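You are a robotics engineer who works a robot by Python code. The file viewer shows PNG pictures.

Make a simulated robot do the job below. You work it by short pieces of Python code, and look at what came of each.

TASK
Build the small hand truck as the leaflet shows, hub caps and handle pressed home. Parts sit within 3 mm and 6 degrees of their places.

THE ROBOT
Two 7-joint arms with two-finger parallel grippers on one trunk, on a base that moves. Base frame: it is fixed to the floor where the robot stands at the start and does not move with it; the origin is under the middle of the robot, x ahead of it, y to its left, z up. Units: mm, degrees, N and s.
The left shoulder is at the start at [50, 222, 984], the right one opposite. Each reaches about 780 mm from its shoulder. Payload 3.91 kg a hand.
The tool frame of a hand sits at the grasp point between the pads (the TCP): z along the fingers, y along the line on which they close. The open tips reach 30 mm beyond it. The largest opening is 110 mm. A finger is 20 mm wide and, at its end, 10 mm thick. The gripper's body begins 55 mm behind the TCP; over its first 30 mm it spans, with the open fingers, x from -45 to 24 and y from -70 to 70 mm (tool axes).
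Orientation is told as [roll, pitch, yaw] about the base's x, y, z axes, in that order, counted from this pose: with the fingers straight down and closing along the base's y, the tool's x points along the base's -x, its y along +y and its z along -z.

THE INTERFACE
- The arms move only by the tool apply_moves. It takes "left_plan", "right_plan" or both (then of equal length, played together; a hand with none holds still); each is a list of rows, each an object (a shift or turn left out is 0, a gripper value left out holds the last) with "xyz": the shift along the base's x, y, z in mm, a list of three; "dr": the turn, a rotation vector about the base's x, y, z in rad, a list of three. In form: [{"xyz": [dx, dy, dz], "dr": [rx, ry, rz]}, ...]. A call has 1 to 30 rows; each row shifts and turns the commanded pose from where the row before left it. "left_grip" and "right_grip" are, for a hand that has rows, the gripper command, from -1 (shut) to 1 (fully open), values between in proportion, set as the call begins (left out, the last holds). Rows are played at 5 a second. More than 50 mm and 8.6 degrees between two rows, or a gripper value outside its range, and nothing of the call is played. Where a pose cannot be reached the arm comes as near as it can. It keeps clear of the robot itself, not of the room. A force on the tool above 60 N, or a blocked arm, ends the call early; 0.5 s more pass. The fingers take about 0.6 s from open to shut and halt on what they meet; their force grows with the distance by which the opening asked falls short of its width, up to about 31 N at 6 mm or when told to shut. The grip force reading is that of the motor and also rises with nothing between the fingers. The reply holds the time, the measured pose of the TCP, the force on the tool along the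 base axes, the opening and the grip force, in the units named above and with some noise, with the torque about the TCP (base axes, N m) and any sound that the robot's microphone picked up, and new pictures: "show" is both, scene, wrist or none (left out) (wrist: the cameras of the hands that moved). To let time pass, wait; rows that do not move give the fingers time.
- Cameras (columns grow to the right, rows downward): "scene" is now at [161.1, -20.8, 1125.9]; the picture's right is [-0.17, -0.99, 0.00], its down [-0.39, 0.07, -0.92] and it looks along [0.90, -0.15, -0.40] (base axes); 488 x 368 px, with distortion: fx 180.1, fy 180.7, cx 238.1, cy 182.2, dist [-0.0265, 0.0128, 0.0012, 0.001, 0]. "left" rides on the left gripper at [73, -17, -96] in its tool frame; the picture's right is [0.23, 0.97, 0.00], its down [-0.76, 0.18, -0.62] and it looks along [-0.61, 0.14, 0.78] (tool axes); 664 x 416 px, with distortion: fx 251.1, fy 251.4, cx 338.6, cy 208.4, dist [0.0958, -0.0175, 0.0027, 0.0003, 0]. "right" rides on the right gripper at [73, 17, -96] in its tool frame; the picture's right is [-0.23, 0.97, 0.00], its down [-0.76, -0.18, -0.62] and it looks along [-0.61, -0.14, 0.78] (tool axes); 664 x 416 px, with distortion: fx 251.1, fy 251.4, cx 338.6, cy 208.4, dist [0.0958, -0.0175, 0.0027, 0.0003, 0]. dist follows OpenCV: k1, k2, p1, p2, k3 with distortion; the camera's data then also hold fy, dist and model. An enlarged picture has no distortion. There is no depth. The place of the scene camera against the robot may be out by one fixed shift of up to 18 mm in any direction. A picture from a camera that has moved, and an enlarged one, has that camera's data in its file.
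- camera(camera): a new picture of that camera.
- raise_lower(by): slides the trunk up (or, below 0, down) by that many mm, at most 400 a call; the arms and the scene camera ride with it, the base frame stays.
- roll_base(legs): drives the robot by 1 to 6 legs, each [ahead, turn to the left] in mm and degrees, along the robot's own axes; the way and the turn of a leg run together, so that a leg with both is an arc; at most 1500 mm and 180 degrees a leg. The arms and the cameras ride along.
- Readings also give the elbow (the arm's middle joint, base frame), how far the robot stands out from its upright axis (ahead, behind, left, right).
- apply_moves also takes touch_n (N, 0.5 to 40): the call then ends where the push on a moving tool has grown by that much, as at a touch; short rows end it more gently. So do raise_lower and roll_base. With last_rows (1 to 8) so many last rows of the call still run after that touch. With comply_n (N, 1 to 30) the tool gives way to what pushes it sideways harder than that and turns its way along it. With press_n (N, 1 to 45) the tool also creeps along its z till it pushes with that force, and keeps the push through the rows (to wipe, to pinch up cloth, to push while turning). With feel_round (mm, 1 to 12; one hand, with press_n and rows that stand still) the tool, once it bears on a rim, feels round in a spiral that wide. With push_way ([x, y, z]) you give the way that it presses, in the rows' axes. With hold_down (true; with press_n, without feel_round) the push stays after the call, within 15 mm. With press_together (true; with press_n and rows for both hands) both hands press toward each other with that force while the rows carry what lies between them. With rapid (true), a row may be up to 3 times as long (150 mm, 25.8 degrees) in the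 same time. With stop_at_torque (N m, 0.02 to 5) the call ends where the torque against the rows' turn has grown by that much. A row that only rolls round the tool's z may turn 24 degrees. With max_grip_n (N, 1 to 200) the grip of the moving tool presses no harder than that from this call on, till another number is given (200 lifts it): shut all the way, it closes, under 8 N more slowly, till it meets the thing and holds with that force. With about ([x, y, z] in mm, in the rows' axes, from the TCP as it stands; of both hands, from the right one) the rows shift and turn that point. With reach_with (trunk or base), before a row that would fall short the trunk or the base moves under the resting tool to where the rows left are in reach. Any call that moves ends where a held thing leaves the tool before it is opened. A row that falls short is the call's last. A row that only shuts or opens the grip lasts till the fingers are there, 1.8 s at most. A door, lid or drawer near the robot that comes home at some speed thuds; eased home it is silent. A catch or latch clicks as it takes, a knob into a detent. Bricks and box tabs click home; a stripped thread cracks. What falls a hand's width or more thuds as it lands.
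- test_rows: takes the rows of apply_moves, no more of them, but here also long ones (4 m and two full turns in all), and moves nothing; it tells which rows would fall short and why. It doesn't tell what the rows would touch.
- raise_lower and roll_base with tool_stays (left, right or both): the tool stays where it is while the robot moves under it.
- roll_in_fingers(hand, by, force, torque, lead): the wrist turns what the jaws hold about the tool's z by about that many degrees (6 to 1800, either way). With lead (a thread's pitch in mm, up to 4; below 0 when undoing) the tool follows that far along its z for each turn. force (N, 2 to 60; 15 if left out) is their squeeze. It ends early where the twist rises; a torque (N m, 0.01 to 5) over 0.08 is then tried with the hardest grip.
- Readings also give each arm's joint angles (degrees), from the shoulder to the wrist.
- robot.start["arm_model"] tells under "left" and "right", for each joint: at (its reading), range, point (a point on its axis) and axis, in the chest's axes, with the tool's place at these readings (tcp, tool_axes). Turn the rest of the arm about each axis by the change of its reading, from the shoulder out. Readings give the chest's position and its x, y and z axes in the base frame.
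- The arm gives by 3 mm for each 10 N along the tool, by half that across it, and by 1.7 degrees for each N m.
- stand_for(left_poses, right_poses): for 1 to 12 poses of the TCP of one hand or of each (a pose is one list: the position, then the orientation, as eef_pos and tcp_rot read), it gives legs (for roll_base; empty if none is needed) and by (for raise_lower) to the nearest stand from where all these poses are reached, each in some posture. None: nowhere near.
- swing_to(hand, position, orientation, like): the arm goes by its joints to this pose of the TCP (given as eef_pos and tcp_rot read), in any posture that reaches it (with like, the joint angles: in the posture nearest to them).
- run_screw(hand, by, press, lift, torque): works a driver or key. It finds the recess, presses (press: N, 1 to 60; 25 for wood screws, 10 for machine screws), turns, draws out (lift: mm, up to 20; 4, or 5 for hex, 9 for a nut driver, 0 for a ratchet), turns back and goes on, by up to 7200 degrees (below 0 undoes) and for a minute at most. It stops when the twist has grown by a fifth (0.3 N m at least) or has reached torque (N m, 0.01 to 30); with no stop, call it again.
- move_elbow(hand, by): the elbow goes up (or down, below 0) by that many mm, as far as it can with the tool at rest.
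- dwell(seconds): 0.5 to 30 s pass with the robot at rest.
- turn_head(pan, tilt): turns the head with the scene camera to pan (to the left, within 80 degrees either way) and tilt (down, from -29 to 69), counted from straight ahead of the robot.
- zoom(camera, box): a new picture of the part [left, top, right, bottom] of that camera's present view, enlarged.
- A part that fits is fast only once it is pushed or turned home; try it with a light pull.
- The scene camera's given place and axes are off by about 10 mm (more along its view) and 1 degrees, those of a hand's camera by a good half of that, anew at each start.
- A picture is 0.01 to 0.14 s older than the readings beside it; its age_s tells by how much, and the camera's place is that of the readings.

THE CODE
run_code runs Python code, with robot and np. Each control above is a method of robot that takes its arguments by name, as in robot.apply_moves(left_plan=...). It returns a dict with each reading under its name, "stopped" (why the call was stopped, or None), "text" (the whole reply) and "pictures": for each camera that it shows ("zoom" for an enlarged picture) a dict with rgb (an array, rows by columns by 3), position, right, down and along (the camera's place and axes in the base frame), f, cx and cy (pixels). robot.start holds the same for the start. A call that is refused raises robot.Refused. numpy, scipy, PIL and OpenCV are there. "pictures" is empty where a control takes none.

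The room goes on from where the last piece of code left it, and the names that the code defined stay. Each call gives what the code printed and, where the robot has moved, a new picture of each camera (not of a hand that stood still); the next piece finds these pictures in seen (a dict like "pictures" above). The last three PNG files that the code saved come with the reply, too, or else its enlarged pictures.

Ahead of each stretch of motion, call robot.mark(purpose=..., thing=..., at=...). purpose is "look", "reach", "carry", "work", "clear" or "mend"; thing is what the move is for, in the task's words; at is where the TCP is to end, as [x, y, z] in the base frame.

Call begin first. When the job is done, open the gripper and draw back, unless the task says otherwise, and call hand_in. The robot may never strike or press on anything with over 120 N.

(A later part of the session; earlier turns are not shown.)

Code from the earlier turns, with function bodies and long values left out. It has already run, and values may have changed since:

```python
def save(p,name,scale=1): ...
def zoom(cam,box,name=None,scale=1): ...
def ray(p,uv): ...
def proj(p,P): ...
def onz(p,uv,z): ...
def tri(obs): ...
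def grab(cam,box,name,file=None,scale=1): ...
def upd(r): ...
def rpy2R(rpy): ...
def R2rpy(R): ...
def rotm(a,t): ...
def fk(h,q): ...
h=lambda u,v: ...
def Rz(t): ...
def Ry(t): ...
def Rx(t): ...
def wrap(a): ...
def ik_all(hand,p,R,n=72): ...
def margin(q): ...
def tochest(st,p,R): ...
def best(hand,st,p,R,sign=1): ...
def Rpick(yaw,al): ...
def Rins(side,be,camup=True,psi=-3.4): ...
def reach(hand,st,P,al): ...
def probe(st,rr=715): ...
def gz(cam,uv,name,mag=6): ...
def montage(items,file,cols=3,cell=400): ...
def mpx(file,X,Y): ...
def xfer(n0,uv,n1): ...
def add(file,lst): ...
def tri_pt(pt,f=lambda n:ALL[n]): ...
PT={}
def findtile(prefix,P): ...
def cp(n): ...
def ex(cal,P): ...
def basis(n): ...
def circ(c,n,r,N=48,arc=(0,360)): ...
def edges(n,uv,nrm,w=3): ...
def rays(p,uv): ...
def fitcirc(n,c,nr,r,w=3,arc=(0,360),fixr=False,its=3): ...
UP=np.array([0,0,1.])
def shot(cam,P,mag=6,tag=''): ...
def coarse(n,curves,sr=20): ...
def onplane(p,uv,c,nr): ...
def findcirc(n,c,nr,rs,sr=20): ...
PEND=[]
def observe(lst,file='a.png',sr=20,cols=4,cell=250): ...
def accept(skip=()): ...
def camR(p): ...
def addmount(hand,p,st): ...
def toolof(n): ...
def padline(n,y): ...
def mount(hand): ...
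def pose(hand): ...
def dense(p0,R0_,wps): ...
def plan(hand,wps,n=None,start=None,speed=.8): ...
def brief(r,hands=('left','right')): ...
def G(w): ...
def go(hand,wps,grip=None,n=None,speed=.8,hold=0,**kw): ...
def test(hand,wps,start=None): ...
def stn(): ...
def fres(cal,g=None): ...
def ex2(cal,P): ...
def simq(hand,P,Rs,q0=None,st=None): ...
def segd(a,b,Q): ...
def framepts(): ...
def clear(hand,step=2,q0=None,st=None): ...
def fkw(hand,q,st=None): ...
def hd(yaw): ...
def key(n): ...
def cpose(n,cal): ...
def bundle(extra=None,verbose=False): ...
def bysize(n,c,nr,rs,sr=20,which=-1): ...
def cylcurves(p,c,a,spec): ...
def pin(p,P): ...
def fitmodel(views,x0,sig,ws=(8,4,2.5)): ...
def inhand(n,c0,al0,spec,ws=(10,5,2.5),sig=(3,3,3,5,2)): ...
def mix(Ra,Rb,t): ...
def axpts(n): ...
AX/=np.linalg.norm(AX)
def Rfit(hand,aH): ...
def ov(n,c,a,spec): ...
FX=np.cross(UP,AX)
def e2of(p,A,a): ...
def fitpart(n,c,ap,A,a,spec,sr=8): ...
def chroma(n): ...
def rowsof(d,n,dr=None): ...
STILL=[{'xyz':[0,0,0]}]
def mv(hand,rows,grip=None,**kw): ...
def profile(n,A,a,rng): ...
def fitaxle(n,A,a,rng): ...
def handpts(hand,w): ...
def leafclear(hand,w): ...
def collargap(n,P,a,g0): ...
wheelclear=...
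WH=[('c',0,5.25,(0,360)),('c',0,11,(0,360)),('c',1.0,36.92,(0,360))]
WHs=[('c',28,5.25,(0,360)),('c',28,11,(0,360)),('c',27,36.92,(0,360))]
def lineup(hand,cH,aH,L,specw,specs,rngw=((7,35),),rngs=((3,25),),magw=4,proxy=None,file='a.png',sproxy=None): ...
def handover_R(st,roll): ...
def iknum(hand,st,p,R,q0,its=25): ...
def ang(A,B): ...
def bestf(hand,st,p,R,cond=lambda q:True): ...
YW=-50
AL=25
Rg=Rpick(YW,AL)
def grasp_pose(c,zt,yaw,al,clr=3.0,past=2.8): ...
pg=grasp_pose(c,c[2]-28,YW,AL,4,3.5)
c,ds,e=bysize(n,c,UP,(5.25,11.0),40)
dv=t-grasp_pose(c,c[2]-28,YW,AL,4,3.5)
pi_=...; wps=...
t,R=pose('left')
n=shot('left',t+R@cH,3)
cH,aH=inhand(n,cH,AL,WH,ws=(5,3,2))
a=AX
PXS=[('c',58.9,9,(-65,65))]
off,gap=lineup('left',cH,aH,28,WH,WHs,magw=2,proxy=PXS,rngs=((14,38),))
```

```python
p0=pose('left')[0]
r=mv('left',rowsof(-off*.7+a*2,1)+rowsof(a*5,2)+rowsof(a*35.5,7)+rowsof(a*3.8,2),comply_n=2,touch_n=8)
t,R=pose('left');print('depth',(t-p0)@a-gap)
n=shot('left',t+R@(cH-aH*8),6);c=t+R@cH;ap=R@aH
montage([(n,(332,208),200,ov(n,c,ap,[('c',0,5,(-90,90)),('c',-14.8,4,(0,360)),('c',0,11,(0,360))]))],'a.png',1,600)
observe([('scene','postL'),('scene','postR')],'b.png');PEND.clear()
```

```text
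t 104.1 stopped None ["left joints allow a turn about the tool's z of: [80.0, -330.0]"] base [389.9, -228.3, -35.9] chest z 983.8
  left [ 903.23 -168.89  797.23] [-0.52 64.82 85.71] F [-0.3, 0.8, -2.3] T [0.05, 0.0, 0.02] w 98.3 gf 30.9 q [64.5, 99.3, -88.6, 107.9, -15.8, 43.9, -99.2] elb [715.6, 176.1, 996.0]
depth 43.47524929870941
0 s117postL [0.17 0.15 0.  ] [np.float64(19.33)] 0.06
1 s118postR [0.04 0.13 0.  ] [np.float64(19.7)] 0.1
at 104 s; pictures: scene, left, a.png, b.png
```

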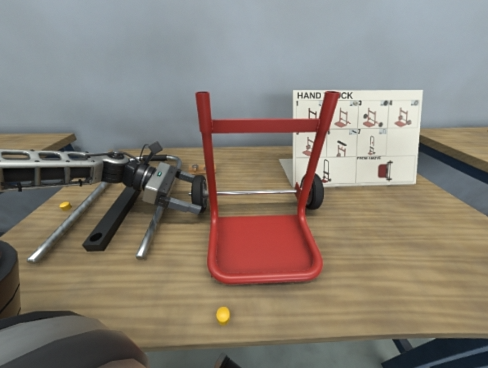

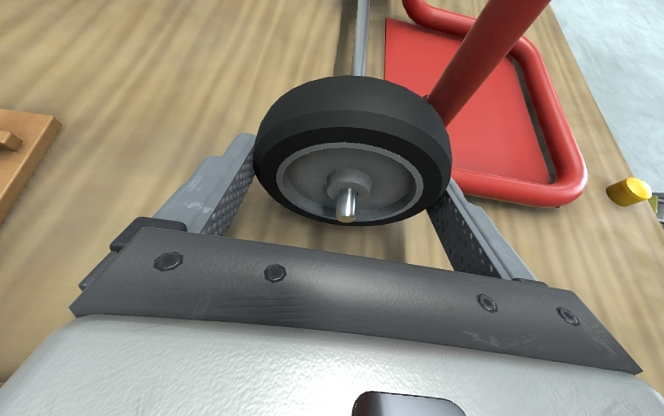

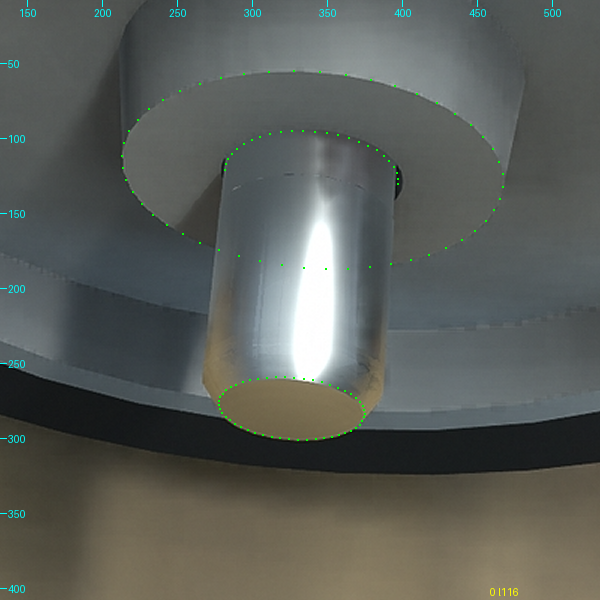

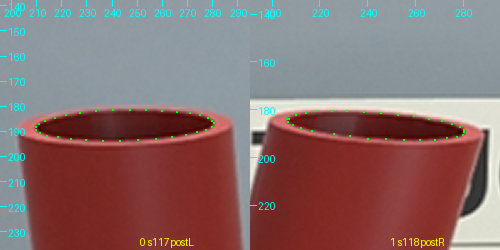

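```python
c1,ds,e=bysize('l59w1',PT['w1'],UP,(5.3,12.5),40);print(c1,c1-PT['w1'],ds)
dl=c1-PT['w1']
nrm=lambda x:Ry(x[1])@Rx(x[0])@UP
x,e=fitmodel([('l63',lambda p,x:cylcurves(p,x[:3],-nrm(x[3:]),[('c',0,5.33,(0,360)),('c',0,12.5,(0,360))]))],list(onz(cp('l62'),(420.5/1.5,216/1.5),c1[2]-2.3))+[-25,0],[3,3,3,10,10],ws=(16,8,4,2));it=fitmodel.items
c2=x[:3];n2=nrm(x[3:]);print(c2-dl,n2,x[3:],e,np.degrees(np.arccos(n2[2])),np.degrees(np.arctan2(n2[1],n2[0])))
xx,e=fitmodel([('l59w1',lambda p,x:cylcurves(p,c1,-UP,[('c',x[0],12.5,(-70,70))]))],[2.2],[1],ws=(4,2));print('thick',xx,e);TH=xx[0]
p=cp('l62');zr_=c1[2]-TH
RA=np.array([onz(p,np.array(uv)/1.5,zr_) for uv in((247,135),(235,168),(558,170),(547,203),(148,385),(135,421),(486,413),(474,450))]);print(RA-dl)
for hgt in(6,7,8): print(hgt,proj(p,RA[[3,7,2,6]]-[0,0,hgt]).ravel()*1.5)
print('seen (566,226),(499,468),(578,196),(510,434)')
BO=np.array([onz(p,np.array(uv)/1.5,zr_-7.5) for uv in((287,69),(632,111),(503,585),(95,556))]);print(BO-dl)
ns=shot('scene',PT['w2']);print(ns)
montage(it+[(ns,(244,186),70,np.vstack([ov(ns,c2-dl,-n2,[('c',0,12.5,(0,360))]),pin(cp(ns),np.vstack([RA,BO])-dl)]))],'a.png',2,560)
```

```text
[1109.57 -156.01  756.83] [ 1.75 -1.61  0.59] [np.float64(10.66), np.float64(25.0)]
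[1098.68 -195.97  753.77] [-0.02  0.46  0.89] [-27.46  -1.08] 0.18426644957528276 27.476923070983027 92.07085358242509
thick [2.1] 0.002900555478330831
[[1129.07 -207.4   754.13]
 [1128.69 -200.39  754.13]
 [1079.56 -209.41  754.13]
 [1079.52 -202.12  754.13]
 [1127.46 -157.4   754.13]
 [1127.08 -150.82  754.13]
 [1077.95 -159.19  754.13]
 [1077.88 -152.13  754.13]]
6 [564.62 222.82 494.91 464.56 575.17 190.45 506.37 428.41]
7 [567.49 226.05 498.3  466.93 577.96 193.78 509.67 430.91]
8 [570.33 229.24 501.66 469.27 580.73 197.08 512.94 433.39]
seen (566,226),(499,468),(578,196),(510,434)
[[1134.14 -227.77  746.63]
 [1075.36 -230.15  746.63]
 [1071.73 -130.79  746.63]
 [1131.15 -129.41  746.63]]
s119
at 104 s; pictures: a.png
```

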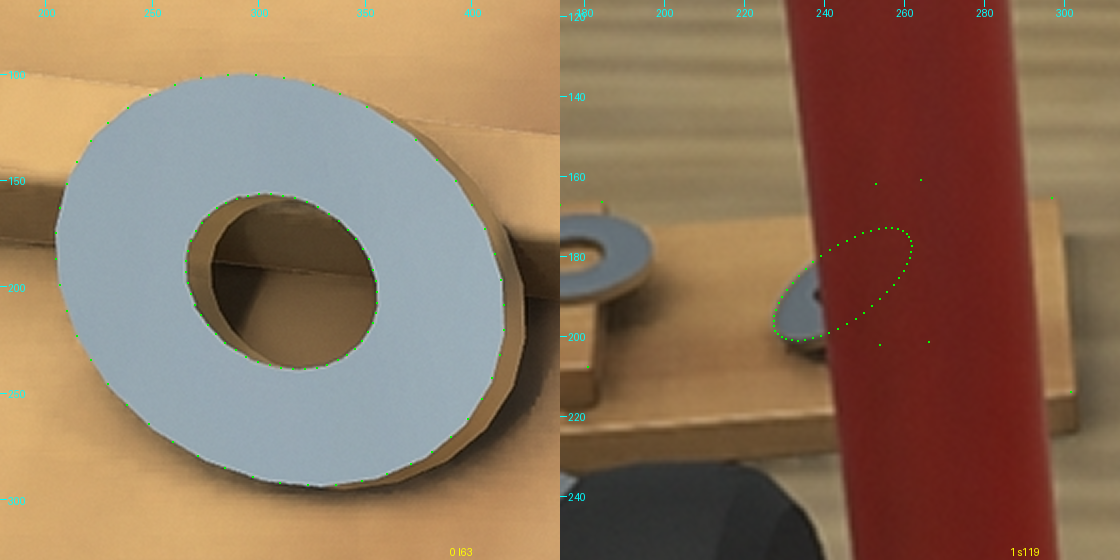

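```python
W2=c2-dl;YW=92.07;Rg=Rpick(YW,0)
cW=np.array([6.7,0,24.4])      # top-face centre of the washer in the tool frame
pg=W2-Rg@cW;ppre=pg+[0,0,16]
t,R=pose('left');pL=t-R[:,2]*52
wps=[([1010,-135,850],mix(R,Rg,.6)),(ppre+[-5,3,22],mix(R,Rg,.97)),(ppre,Rg)]
test('left',[(pL,R)]+wps+[(pg,Rg)]);clear('left',3)
robot.mark(purpose='clear',thing='left wheel',at=[float(x) for x in pL])
r=mv('left',STILL*2+plan('left',[(pL,R)]),grip=110)
```

```text
14 every row is in reach
0 [ 903. -169.  797.] [ 64.  99. -89. 108. -16.  44. -99.] elb [716. 176. 997.] up/fore/wr 324 237 141 hand 28 e 0.0
3 [ 914. -122.  828.] [ 63. 106. -80. 106. -25.  53. -89.] elb [ 691.  188. 1014.] up/fore/wr 324 274 183 hand 75 e 0.0
6 [ 965. -128.  846.] [ 59.  95. -60.  98. -54.  66. -59.] elb [736. 163. 996.] up/fore/wr 321 249 188 hand 83 e 0.0
9 [1028. -142.  848.] [ 68.  74. -53.  82. -82.  91. -47.] elb [805.  93. 958.] up/fore/wr 287 227 209 hand 122 e 0.0
12 [1093. -186.  817.] [  79.   50.  -62.   54. -106.  100.  -51.] elb [855. -25. 955.] up/fore/wr 197 170 245 hand 170 e 0.0
14 [1098. -189.  778.] [  77.   47.  -64.   50. -107.   96.  -52.] elb [855. -36. 942.] up/fore/wr 187 162 249 hand 175 e 0.0
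t 105.7 stopped None ["left joints allow a turn about the tool's z of: [80.0, -330.0]"] base [389.9, -228.3, -35.9] chest z 983.8
  left [ 904.06 -123.41  818.74] [-0.34 65.02 85.77] F [-1.2, 0.8, 0.3] T [0.0, 0.02, -0.01] w 109.9 gf 0.0 q [65.0, 105.4, -87.2, 105.5, -14.6, 52.6, -100.0] elb [690.8, 186.7, 1009.2]
at 106 s; pictures: scene, left
```

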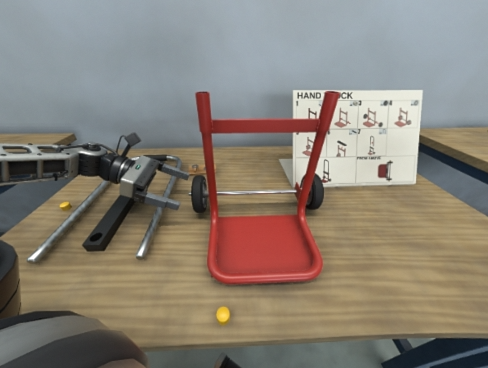

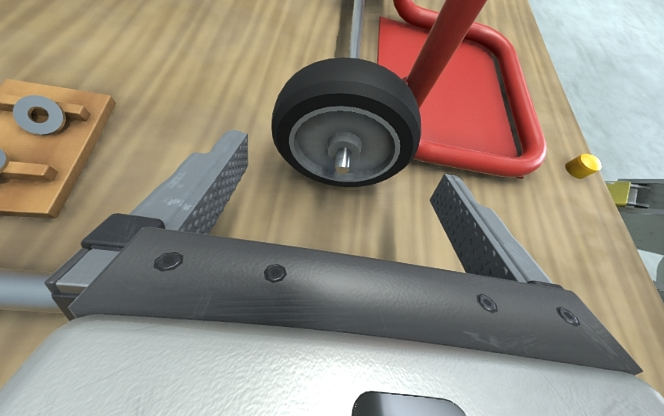

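```python
robot.mark(purpose='reach',thing='left washer',at=[float(x) for x in pg])
r=go('left',wps,grip=37,hold=2)
WA=[('c',0,5.33,(0,360)),('c',0,12.5,(0,360))]
def washer(hand,c,nr,spec=WA,sr=45):
    n=shot(hand,c,4);p=cp(n);d,_=coarse(n,[pin(p,q) for q in cylcurves(p,c,-nr,spec)],sr);c=onplane(p,pin(p,c[None])[0]+d,c,nr)
    x,e=fitmodel([(n,lambda p,x:cylcurves(p,x,-nr,spec))],c,[5,5,5],ws=(6,3,2));t,R=toolof(n);print(n,x,round(e,2),'in tool',R.T@(x-t));return x,n
c,n=washer('left',W2,n2);t,R=pose('left')
def padov(n,w,hand=None):
    t,R=toolof(n) if hand is None else pose(hand);P=[[x,y,30.4] for x in np.arange(-8.6,11.3,1.1) for y in(-w/2,w/2)]+[[x,y,z] for x in(-8.6,11.2) for z in np.arange(10,30,1.) for y in(-w/2,w/2)];return pin(cp(n),t+np.array(P)@R.T)
montage([(n,(332,230),200,np.vstack([fitmodel.items[0][3],padov(n,r['left_grip_width']+1.6),pin(cp(n),RA-dl+c-W2)]))],'a.png',1,800)
```

```text
t 108.5 stopped None ["left joints allow a turn about the tool's z of: [120.0, -230.0]"] base [389.9, -228.3, -35.9] chest z 983.8
  left [1099.43 -185.27  795.3 ] [ 0.1  -0.06 92.05] F [0.7, -0.7, 0.7] T [0.0, 0.01, -0.01] w 37.0 gf 0.1 q [79.8, 46.9, -66.0, 48.6, -106.3, 97.8, -53.0] elb [855.9, -40.7, 954.7]
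  err [0.99 4.01 1.13] [ 0.05  0.1  -0.02]
l120 [1098.42 -194.99  753.62] 0.19 in tool [ 9.72  1.29 41.67]
at 109 s; pictures: scene, left, a.png
```

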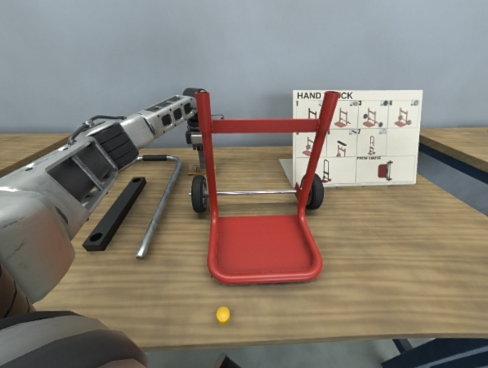

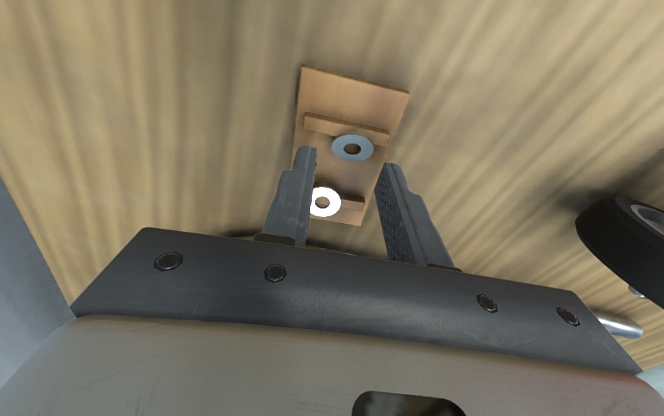

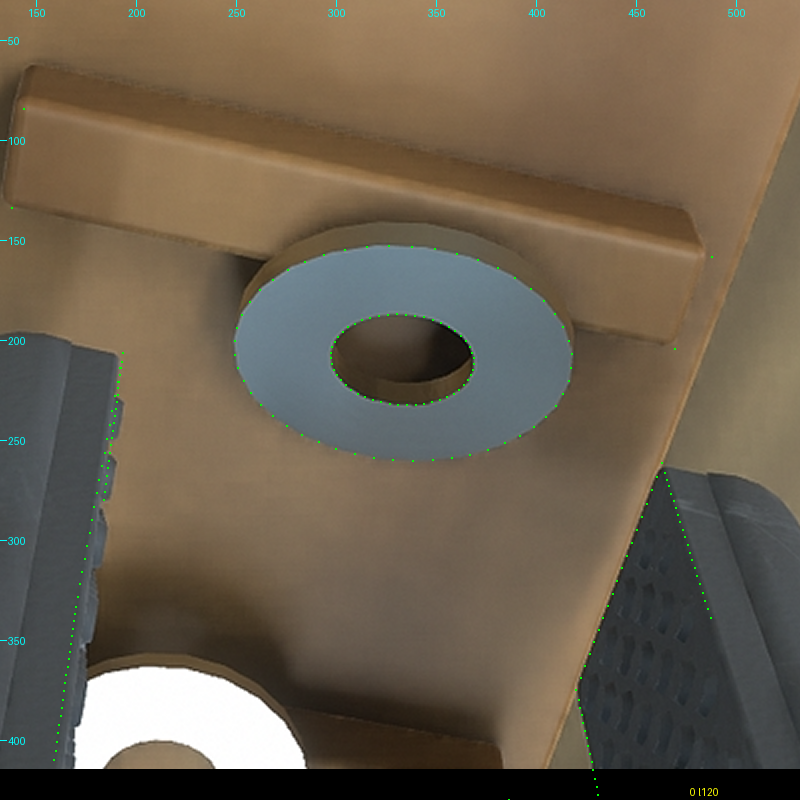

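```python
d=R@(R.T@(c-t)-[7.1,0,25.0])
r=mv('left',rowsof([d[0],d[1],d[2]*.5],2)+rowsof([0,0,d[2]*.5],3),touch_n=3)
c,n=washer('left',c,n2,sr=20);t,R=pose('left')
montage([(n,(332,208),200,np.vstack([fitmodel.items[0][3],padov(n,r['left_grip_width']+1.6)]))],'a.png',1,700)
```

```text
t 109.9 stopped None ["left joints allow a turn about the tool's z of: [120.0, -230.0]"] base [389.9, -228.3, -35.9] chest z 983.8
  left [1099.61 -189.87  777.13] [ 0.13  0.01 92.02] F [-0.3, 0.4, 0.0] T [0.0, -0.03, 0.01] w 37.0 gf 0.0 q [77.8, 46.7, -66.1, 49.0, -106.1, 95.6, -52.3] elb [855.2, -40.6, 946.0]
l121 [1100.38 -195.94  754.29] 0.22 in tool [ 6.09 -0.61 22.84]
at 110 s; pictures: scene, left, a.png
```

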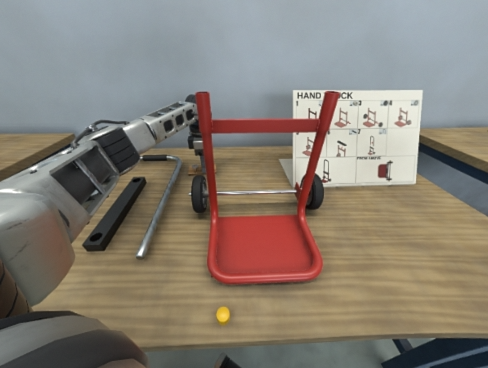

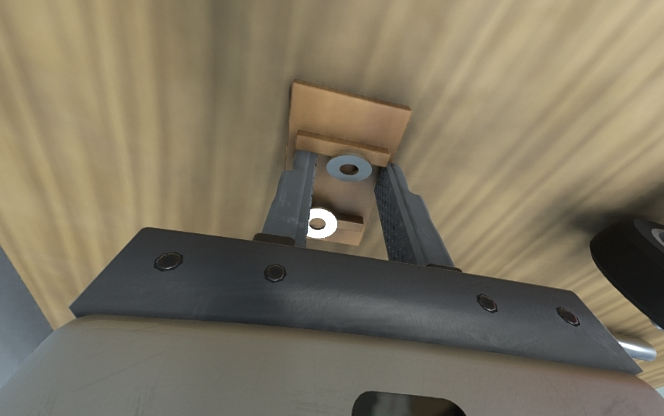

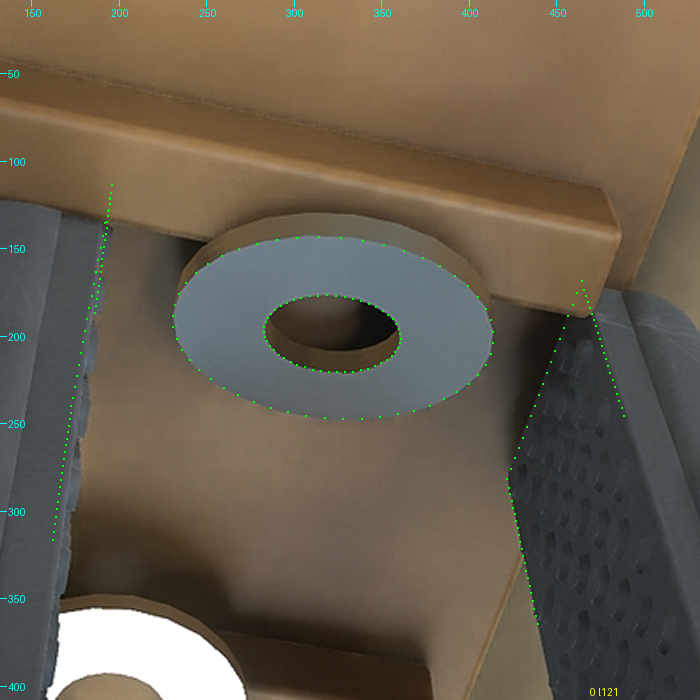

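```python
d=R@(R.T@(c-t)-[6.7,0,24.8])
r=mv('left',rowsof(d,1))
c,n=washer('left',c,n2,sr=20);t,R=pose('left');ct=R.T@(c-t)
if 4.5<ct[0]<8.5 and 22<ct[2]<26.8:
    r=mv('left',STILL,grip=0,max_grip_n=16)
    t,R=pose('left');n=shot('left',c,5);WAh=[('c',0,5.33,(0,360)),('c',0,12.5,(-60,60)),('c',0,12.5,(120,240)),('c',2.1,12.5,(-55,55))]
    cH,aH=inhand(n,ct*[1,0,1],27.5,WAh);montage(fitmodel.items,'a.png',1,500)
t_,R_=toolof('l116');print('hub height',fitmodel([('l116',lambda p,x:cylcurves(p,t_+R_@[0.01,-.22,8.75],R_@[np.sin(.436),0,np.cos(.436)],[('c',x[0],11,(50,80)),('c',x[0],11,(-80,-50))]))],[7],[3],ws=(12,5)),fitmodel([('l108',lambda p,x:cylcurves(p,np.array([1033.89,-330.52,766.5]),-UP,[('c',x[0],11,(-60,60))]))],[8],[3],ws=(12,5)))
```

```text
t 110.6 stopped None ["left joints allow a turn about the tool's z of: [120.0, -230.0]"] base [389.9, -228.3, -35.9] chest z 983.8
  left [1099.29 -190.23  778.81] [ 0.15  0.11 92.02] F [0.0, -0.7, -0.8] T [0.04, 0.0, 0.02] w 37.0 gf 0.1 q [78.1, 46.6, -66.1, 48.5, -106.2, 95.9, -52.7] elb [854.3, -39.3, 949.7]
l122 [1099.1  -197.17  753.7 ] 0.21 in tool [ 6.89  0.36 25.12]
t 111.5 stopped None ["left joints allow a turn about the tool's z of: [120.0, -230.0]"] base [389.9, -228.3, -35.9] chest z 983.8
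  left [1099.31 -190.31  778.82] [ 0.14  0.1  92.01] F [0.3, -0.1, 0.6] T [-0.02, -0.06, 0.01] w 24.0 gf 14.2 q [78.1, 46.6, -66.1, 48.5, -106.2, 95.9, -52.7] elb [854.3, -39.3, 949.7]
in hand [ 6.36 -0.05 25.35 27.7   2.49] 0.2588602320254686
hub height (array([8.49]), 1.2458001049895688) (array([8.18]), 0.7907871871192009)
at 112 s; pictures: scene, left, a.png
```

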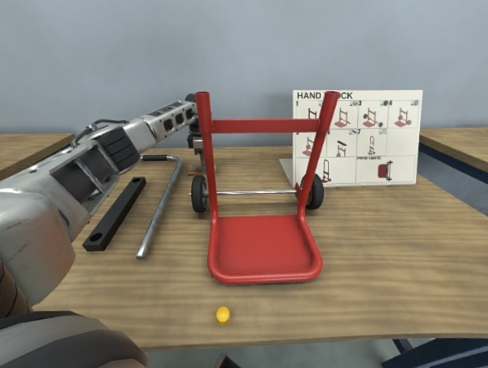

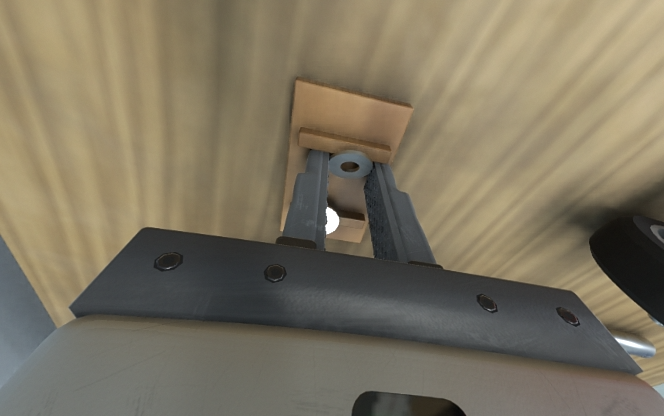

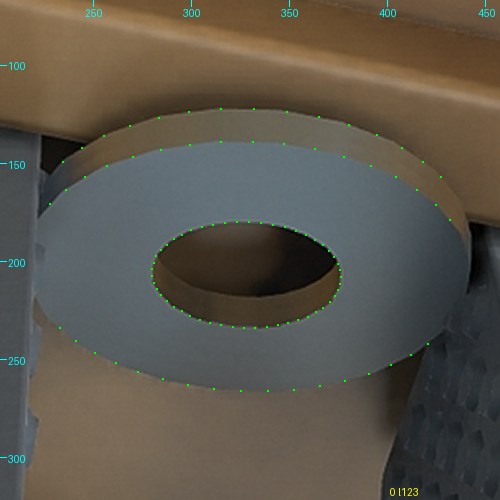

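```python
Ri=Rfit('left',aH);pi_=PT['axL']-AX*8-Ri@(cH+2.1*aH)+[0,0,2.2]
wps=[(t+[-3,4,38],mix(R,Ri,.03)),([1005,-130,840],mix(R,Ri,.5)),(pi_-AX*10+[12,0,10],mix(R,Ri,.96)),(pi_,Ri)]
robot.mark(purpose='carry',thing='left washer',at=[float(x) for x in pi_+AX*23])
r=go('left',wps,hold=2)
t,R=pose('left');n=shot('left',t+R@cH,5);cH,aH=inhand(n,cH,27.5,WAh)
PXW=[('c',14.8,11,(-100,100)),('c',15.8,36.92,(-100,100))]
WAs=[('c',2.1,5.33,(0,360)),('c',2.1,12.5,(60,300))]
off,gap=lineup('left',cH,aH,2.1,WAh,WAs,magw=2.6,proxy=PXW,sproxy=[('c',41.8,36.92,(0,360))])
```

```text
t 114.4 stopped None ["left joints allow a turn about the tool's z of: [70.0, -330.0]"] base [389.9, -228.3, -35.9] chest z 984.0
  left [ 907.33 -123.19  798.85] [-0.39 62.37 84.75] F [0.5, 0.0, -1.2] T [0.0, 0.0, 0.0] w 24.0 gf 14.1 q [54.6, 103.7, -80.8, 104.2, -13.6, 51.3, -103.2] elb [702.0, 183.1, 1015.6]
  err [ 1.44  1.49 -0.89] [-0.11 -0.17  0.22]
in hand [ 6.45 -0.03 25.41 27.77  2.44] 0.22791410960776678
l125 axle [-1.55  1.91] 0.64 part [-0.04  0.04] 0.19
s126 axle [0.5  0.18] 0.03 part [ 2.2  -3.03] 0.6
offset fwd,up [-0.27  0.6 ] by readings [1.44 1.41] gap 12.5 tilt fwd,up [1.28 0.17]
at 114 s; pictures: scene, left, a.png
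```

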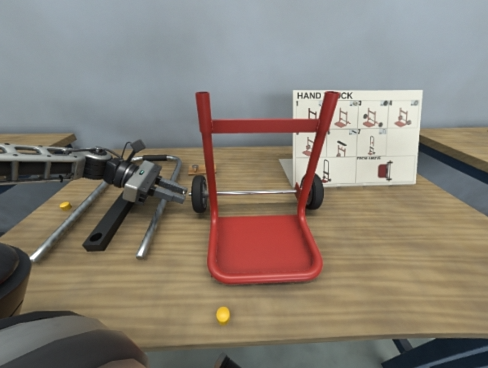

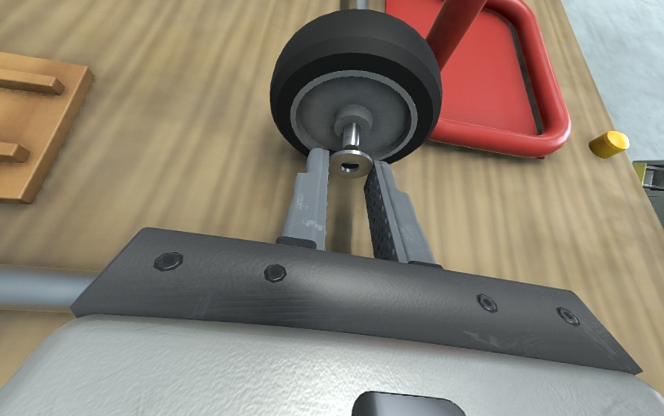

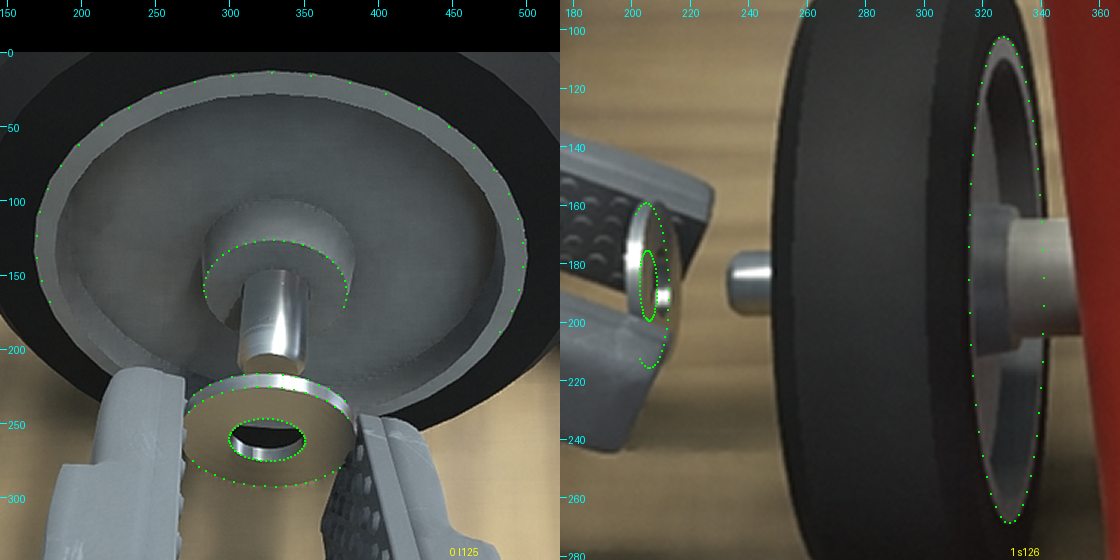

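```python
a=AX
r=mv('left',rowsof(a*8+FX*.1+[0,0,-.3],2)+STILL)
WAs=[('c',2.1,5.33,(0,360)),('c',2.1,12.5,(60,300)),('c',0,12.5,(-90,0)),('c',2.1,12.5,(-90,0))]
off,gap=lineup('left',cH,aH,2.1,WAh,WAs,magw=4,rngw=((11,13),),sproxy=[('s',2,6,5,(1,-1)),('c',0,4,(-90,90))])
```

```text
t 115.2 stopped None ["left joints allow a turn about the tool's z of: [80.0, -330.0]"] base [389.9, -228.3, -35.9] chest z 983.9
  left [ 905.06 -131.93  800.04] [-0.31 62.35 84.82] F [-0.5, 0.7, 0.1] T [0.02, 0.01, 0.0] w 24.0 gf 14.4 q [54.4, 103.1, -80.0, 105.3, -14.4, 49.9, -101.9] elb [705.5, 182.1, 1012.3]
l127 axle [-0.28  0.    5.08] 12.62 part [-0.04  0.  ] 0.19
s128 axle [-4.24 -6.23] 0.18 part [ 1.82 -3.  ] 0.55
offset fwd,up [-1.74 -3.99] by readings [-0.22  2.58] gap 3.6 tilt fwd,up [1.28 0.14]
at 115 s; pictures: scene, left, a.png
```

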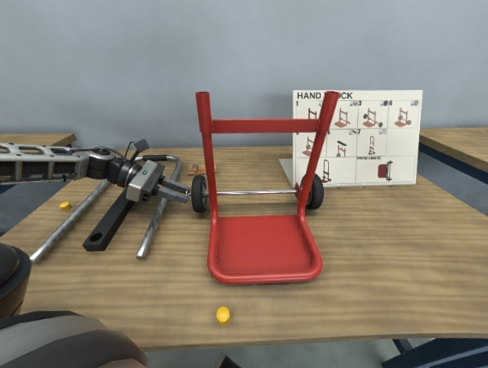

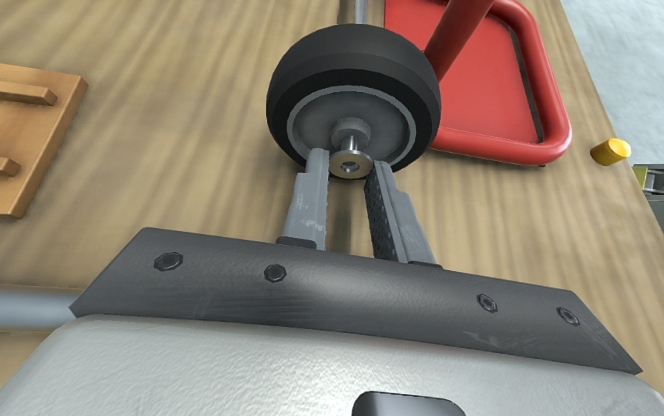

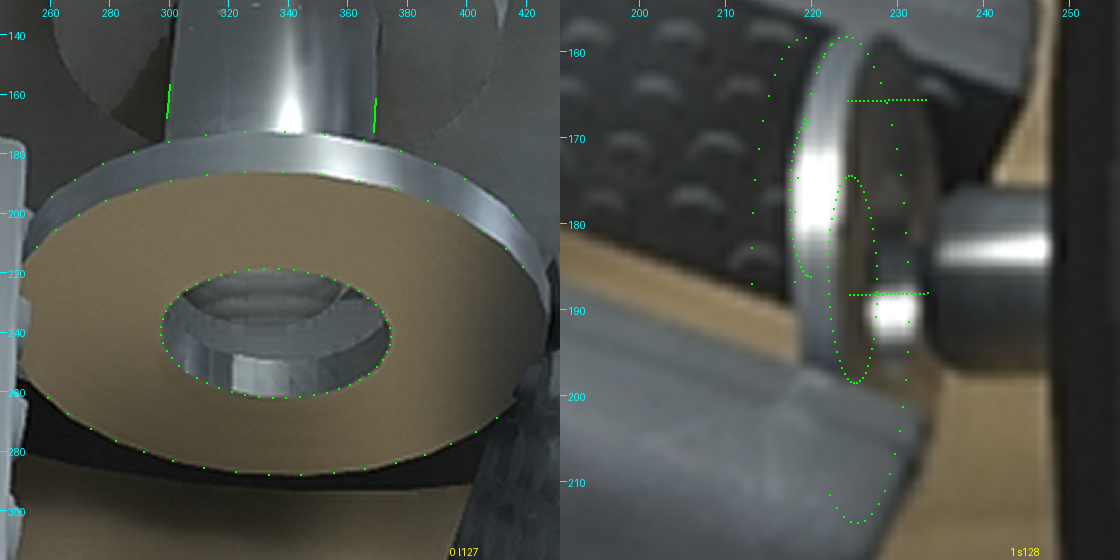

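```python
p0=pose('left')[0]
r=mv('left',rowsof(FX*.55+[0,0,-.5]+a*1,1)+rowsof(a*4,2)+rowsof(a*9.5,3)+rowsof(a*2.6,2),touch_n=4)
t,R=pose('left');print('moved',(t-p0)@a)
n=shot('left',t+R@(cH-aH*4),5);c2_,a2_=inhand(n,cH,27.7,[('c',0,12.5,(-60,60)),('c',2.1,12.5,(-55,55)),('c',0,12.5,(120,150)),('c',0,12.5,(210,240))],sig=(.5,.5,.5,5,2));c=t+R@c2_
x,e=fitmodel([(n,lambda p,x:cylcurves(p,c+FX*x[1],a,[('c',-x[0],4,(0,360))]))],[12.5,0],[3,1],ws=(14,6,3));print('axle beyond washer',x,e)
montage([(n,(332,208),170,np.vstack([fitmodel.items[0][3],ov(n,c,a,[('c',0,12.5,(0,360))])]))],'a.png',1,600)
```

```text
t 117.0 stopped stopped in row 7 (left hand): the force on the tool changed by as much as was asked; the commanded pose now lies on the row's line, as far along as the tool got ["left joints allow a turn about the tool's z of: [80.0, -330.0]", "stopped in row 7 (left hand): the force on the tool changed by as much as was asked; the commanded pose now lies on the row's line, as far along as the tool got"] base [389.9, -228.3, -35.9] chest z 983.9
  left [ 904.75 -142.58  799.28] [-0.33 62.17 84.73] F [1.4, -2.1, -3.1] T [0.05, 0.02, -0.02] w 24.1 gf 13.6 q [54.1, 102.1, -78.9, 106.1, -15.5, 48.3, -100.2] elb [709.3, 179.2, 1010.3]
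moved 10.63679213390759
in hand [ 5.9  -0.11 25.39 27.58  2.12] 0.11128240307695372
axle beyond washer [13.71  0.03] 1.5887286716721079
at 117 s; pictures: scene, left, a.png
```

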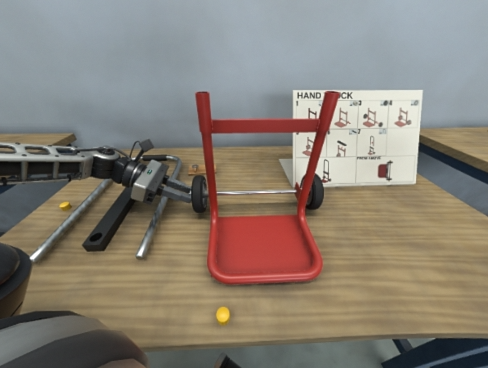

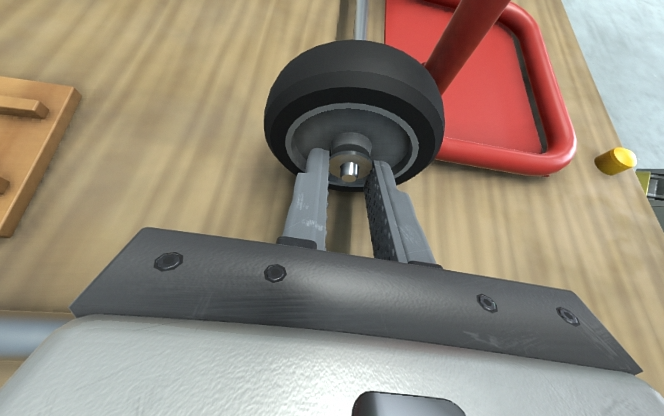

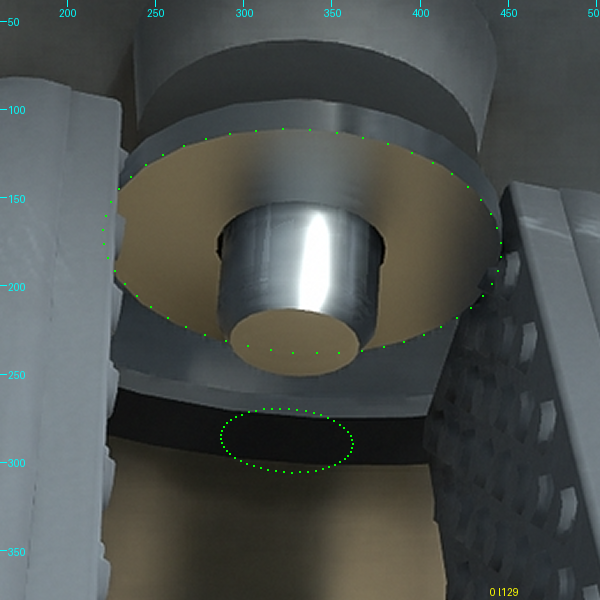

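```python
def beyond(hand,cH,aH,a,g0):
    t,R=pose(hand);n=shot(hand,t+R@(cH-aH*4),5);c=t+R@cH
    x,e=fitpart(n,c-a*g0,a,c,a,[('c',0,4,(0,360))],22);print('axle beyond part',g0-x[1],x[0],e)
    montage([(n,(332,208),170,np.vstack([fitmodel.items[0][3],ov(n,c,R@aH,[('c',0,12.5,(0,360))])]))],'a.png',1,600);return g0-x[1]
b=beyond('left',cH,aH,a,6.7);assert 5<b<8.5
r=mv('left',rowsof(a*(13.1-b)+[.25,0,-.6],3),comply_n=2,touch_n=7)
b=beyond('left',cH,aH,a,12.5)
```

```text
axle beyond part 7.346579982924182 -0.1488586930629283 0.1946673220662693
t 118.0 stopped None ["left joints allow a turn about the tool's z of: [80.0, -330.0]"] base [389.9, -228.2, -35.9] chest z 984.0
  left [ 905.62 -144.18  800.01] [-0.59 62.01 84.74] F [0.7, 5.3, -2.8] T [0.11, -0.04, 0.05] w 24.1 gf 14.1 q [54.0, 101.8, -78.6, 106.4, -16.0, 47.7, -99.5] elb [709.6, 176.4, 1011.1]
axle beyond part 11.71923368930717 -2.4906634709362794 0.5422753602392282
at 118 s; pictures: scene, a.png
```

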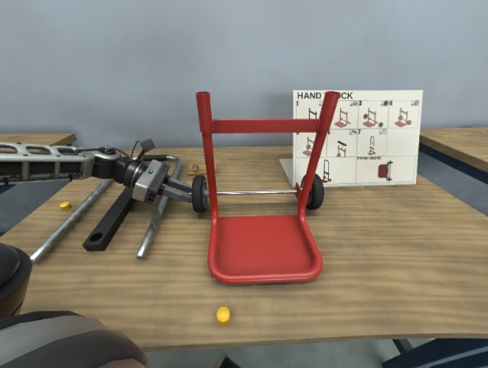

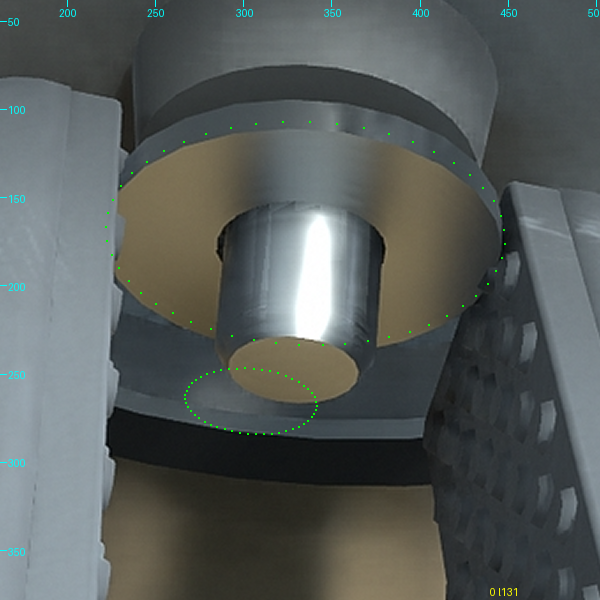

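```python
t,R=pose('left')
robot.mark(purpose='work',thing='left washer',at=[float(x) for x in t-a*3])
r=mv('left',STILL*2+rowsof(-a*11.5,2),grip=31)
t1,R=pose('left');print('back',(t-t1)@a)
n=shot('left',PT['axL']+a*8,4);ns=shot('scene',PT['axL'])
xe,e=fitpart(n,PT['axL'],a,PT['axL'],a,[('c',0,4,(0,360))],30);u=fitmodel.items[0][3];xw,e2_=fitpart(n,PT['axL']+a*(8.5+xe[1]),a,PT['axL'],a,[('c',0,12.5,(-80,80)),('c',2.1,12.5,(-70,70))],14);print(xe,e,xw,e2_)
montage([(n,(332,208),170,np.vstack([u,fitmodel.items[0][3]])),(ns,(244,186),70)],'a.png',2,560)
print('tip s',(t1+R@[11.2,0,30.4]-PT['axL'])@a)
```

```text
t 119.8 stopped None ["left joints allow a turn about the tool's z of: [80.0, -330.0]"] base [389.9, -228.3, -35.9] chest z 983.9
  left [ 904.96 -137.46  800.45] [-0.53 62.05 84.8 ] F [0.6, -0.6, -0.4] T [0.04, -0.01, 0.01] w 30.4 gf 0.0 q [54.0, 102.8, -79.1, 105.8, -15.1, 48.9, -100.7] elb [705.2, 180.2, 1015.5]
back 6.662802621580714
[-1.49  3.07] 0.2882545524152962 [-1.34  0.09] 0.20123679527003435
tip s 9.411486026472923
at 120 s; pictures: scene, left, a.png
```

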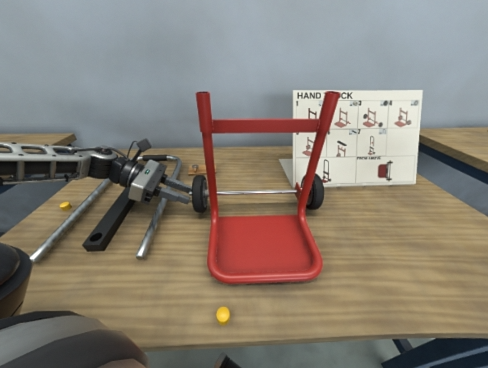

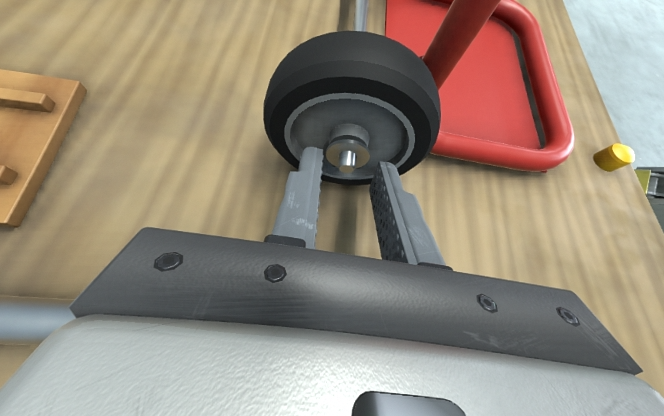

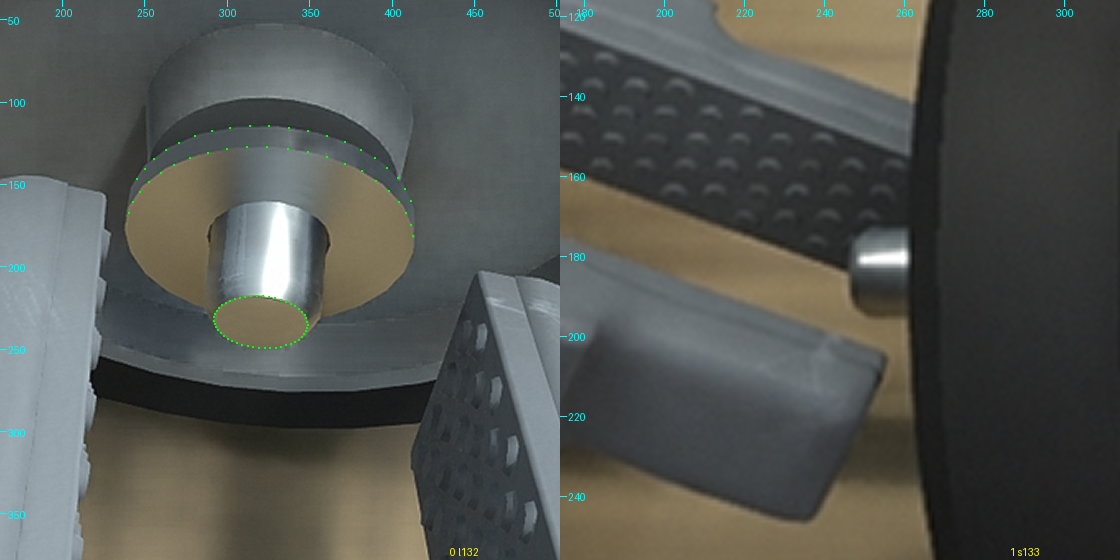

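```python
r=mv('left',rowsof(-a*1,1)+STILL+rowsof(a*6.3,3),grip=15,touch_n=3.5)
t1,R=pose('left');n=shot('left',PT['axL']+a*8,4)
xe,e=fitpart(n,PT['axL']+a*3,a,PT['axL'],a,[('c',0,4,(0,360))],20);u=fitmodel.items[0][3];xw,e2_=fitpart(n,PT['axL']+a*(15.5+xe[1]),a,PT['axL'],a,[('c',0,12.5,(-50,50)),('c',2.1,12.5,(-50,50))],14);print(xe,e,xw,e2_,'washer rear at',12.5+xw[1])
montage([(n,(332,208),170,np.vstack([u,fitmodel.items[0][3]]))],'a.png',1,560)
```

```text
t 121.2 stopped None ["left joints allow a turn about the tool's z of: [80.0, -330.0]"] base [389.9, -228.3, -35.9] chest z 983.9
  left [ 904.81 -141.36  798.99] [-0.27 62.39 84.96] F [-0.1, -0.5, -0.3] T [0.03, -0.01, 0.01] w 15.6 gf 0.0 q [54.0, 102.1, -79.2, 106.0, -14.9, 48.1, -100.9] elb [709.7, 179.3, 1012.2]
[-1.46 -0.88] 0.23037763342739054 [-1.56 -0.25] 0.1689956101967456 washer rear at 12.25429395097862
at 121 s; pictures: scene, left, a.png
```

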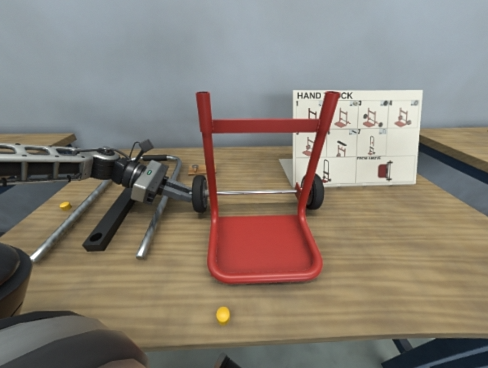

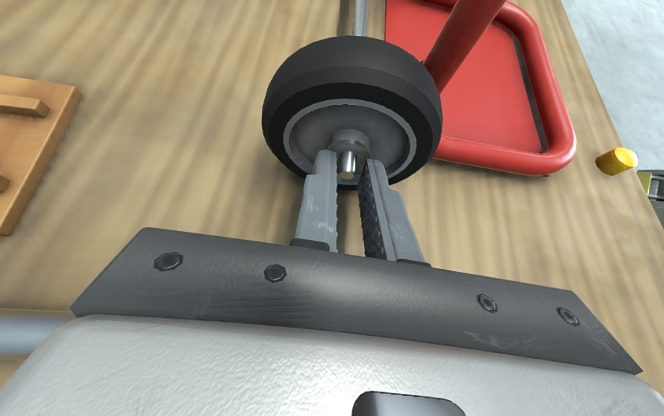

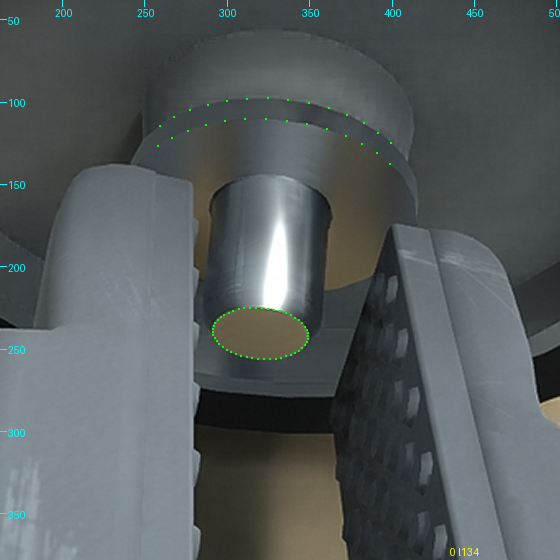

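```python
YW=2.0;AL=20;Rg=Rpick(YW,AL);cW=np.array([4.8,0,25.2]);pg=PT['w1']-Rg@cW;ppre=pg+[-3,0,17]
t,R=pose('left')
wps=[(t-R[:,2]*42,mix(R,Rg,.03)),([1010,-112,845],mix(R,Rg,.55)),(ppre+[-10,2,18],mix(R,Rg,.97)),(ppre,Rg)]
test('left',wps+[(pg,Rg)]);clear('left',4)
robot.mark(purpose='reach',thing='right washer',at=[float(x) for x in pg])
r=go('left',wps,grip=38,hold=2)
c,n=washer('left',PT['w1'],UP);t,R=pose('left')
montage([(n,(332,230),200,np.vstack([fitmodel.items[0][3],padov(n,r['left_grip_width']+1.6)]))],'a.png',1,600)
```

```text
20 every row is in reach
0 [ 905. -141.  799.] [  54.  102.  -80.  106.  -15.   48. -101.] elb [ 708.  179. 1013.] up/fore/wr 324 261 166 hand 57 e 0.0
4 [ 925. -105.  831.] [ 54. 103. -68. 100. -31.  63. -98.] elb [ 706.  179. 1020.] up/fore/wr 324 284 200 hand 106 e 0.0
8 [ 975. -108.  843.] [ 57.  90. -53.  90. -58.  80. -97.] elb [754. 149. 984.] up/fore/wr 316 266 209 hand 122 e 0.0
12 [1024. -116.  844.] [  64.   77.  -51.   83.  -83.   92. -108.] elb [795. 105. 960.] up/fore/wr 295 238 218 hand 120 e 0.0
16 [1064. -141.  831.] [  69.   68.  -55.   82. -104.   93. -121.] elb [821.  65. 949.] up/fore/wr 269 194 204 hand 108 e 0.0
20 [1104. -155.  782.] [  67.   62.  -60.   77. -117.   83. -131.] elb [830.  41. 933.] up/fore/wr 252 178 199 hand 120 e 0.0
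t 125.8 stopped None ["left joints allow a turn about the tool's z of: [40.0, -330.0]"] base [389.9, -228.3, -35.9] chest z 983.9
  left [1100.75 -156.29  800.29] [  0.02 -20.13   1.91] F [0.3, -0.4, 0.2] T [0.01, 0.01, -0.01] w 37.8 gf 0.0 q [68.8, 62.3, -59.5, 78.2, -117.5, 86.1, -130.5] elb [830.5, 42.6, 938.1]
  err [ 0.04 -1.74  1.73] [ 0.02 -0.13 -0.08]
l135 [1108.21 -155.52  755.76] 0.19 in tool [ 8.31  0.51 44.39]
at 126 s; pictures: scene, left, a.png
```

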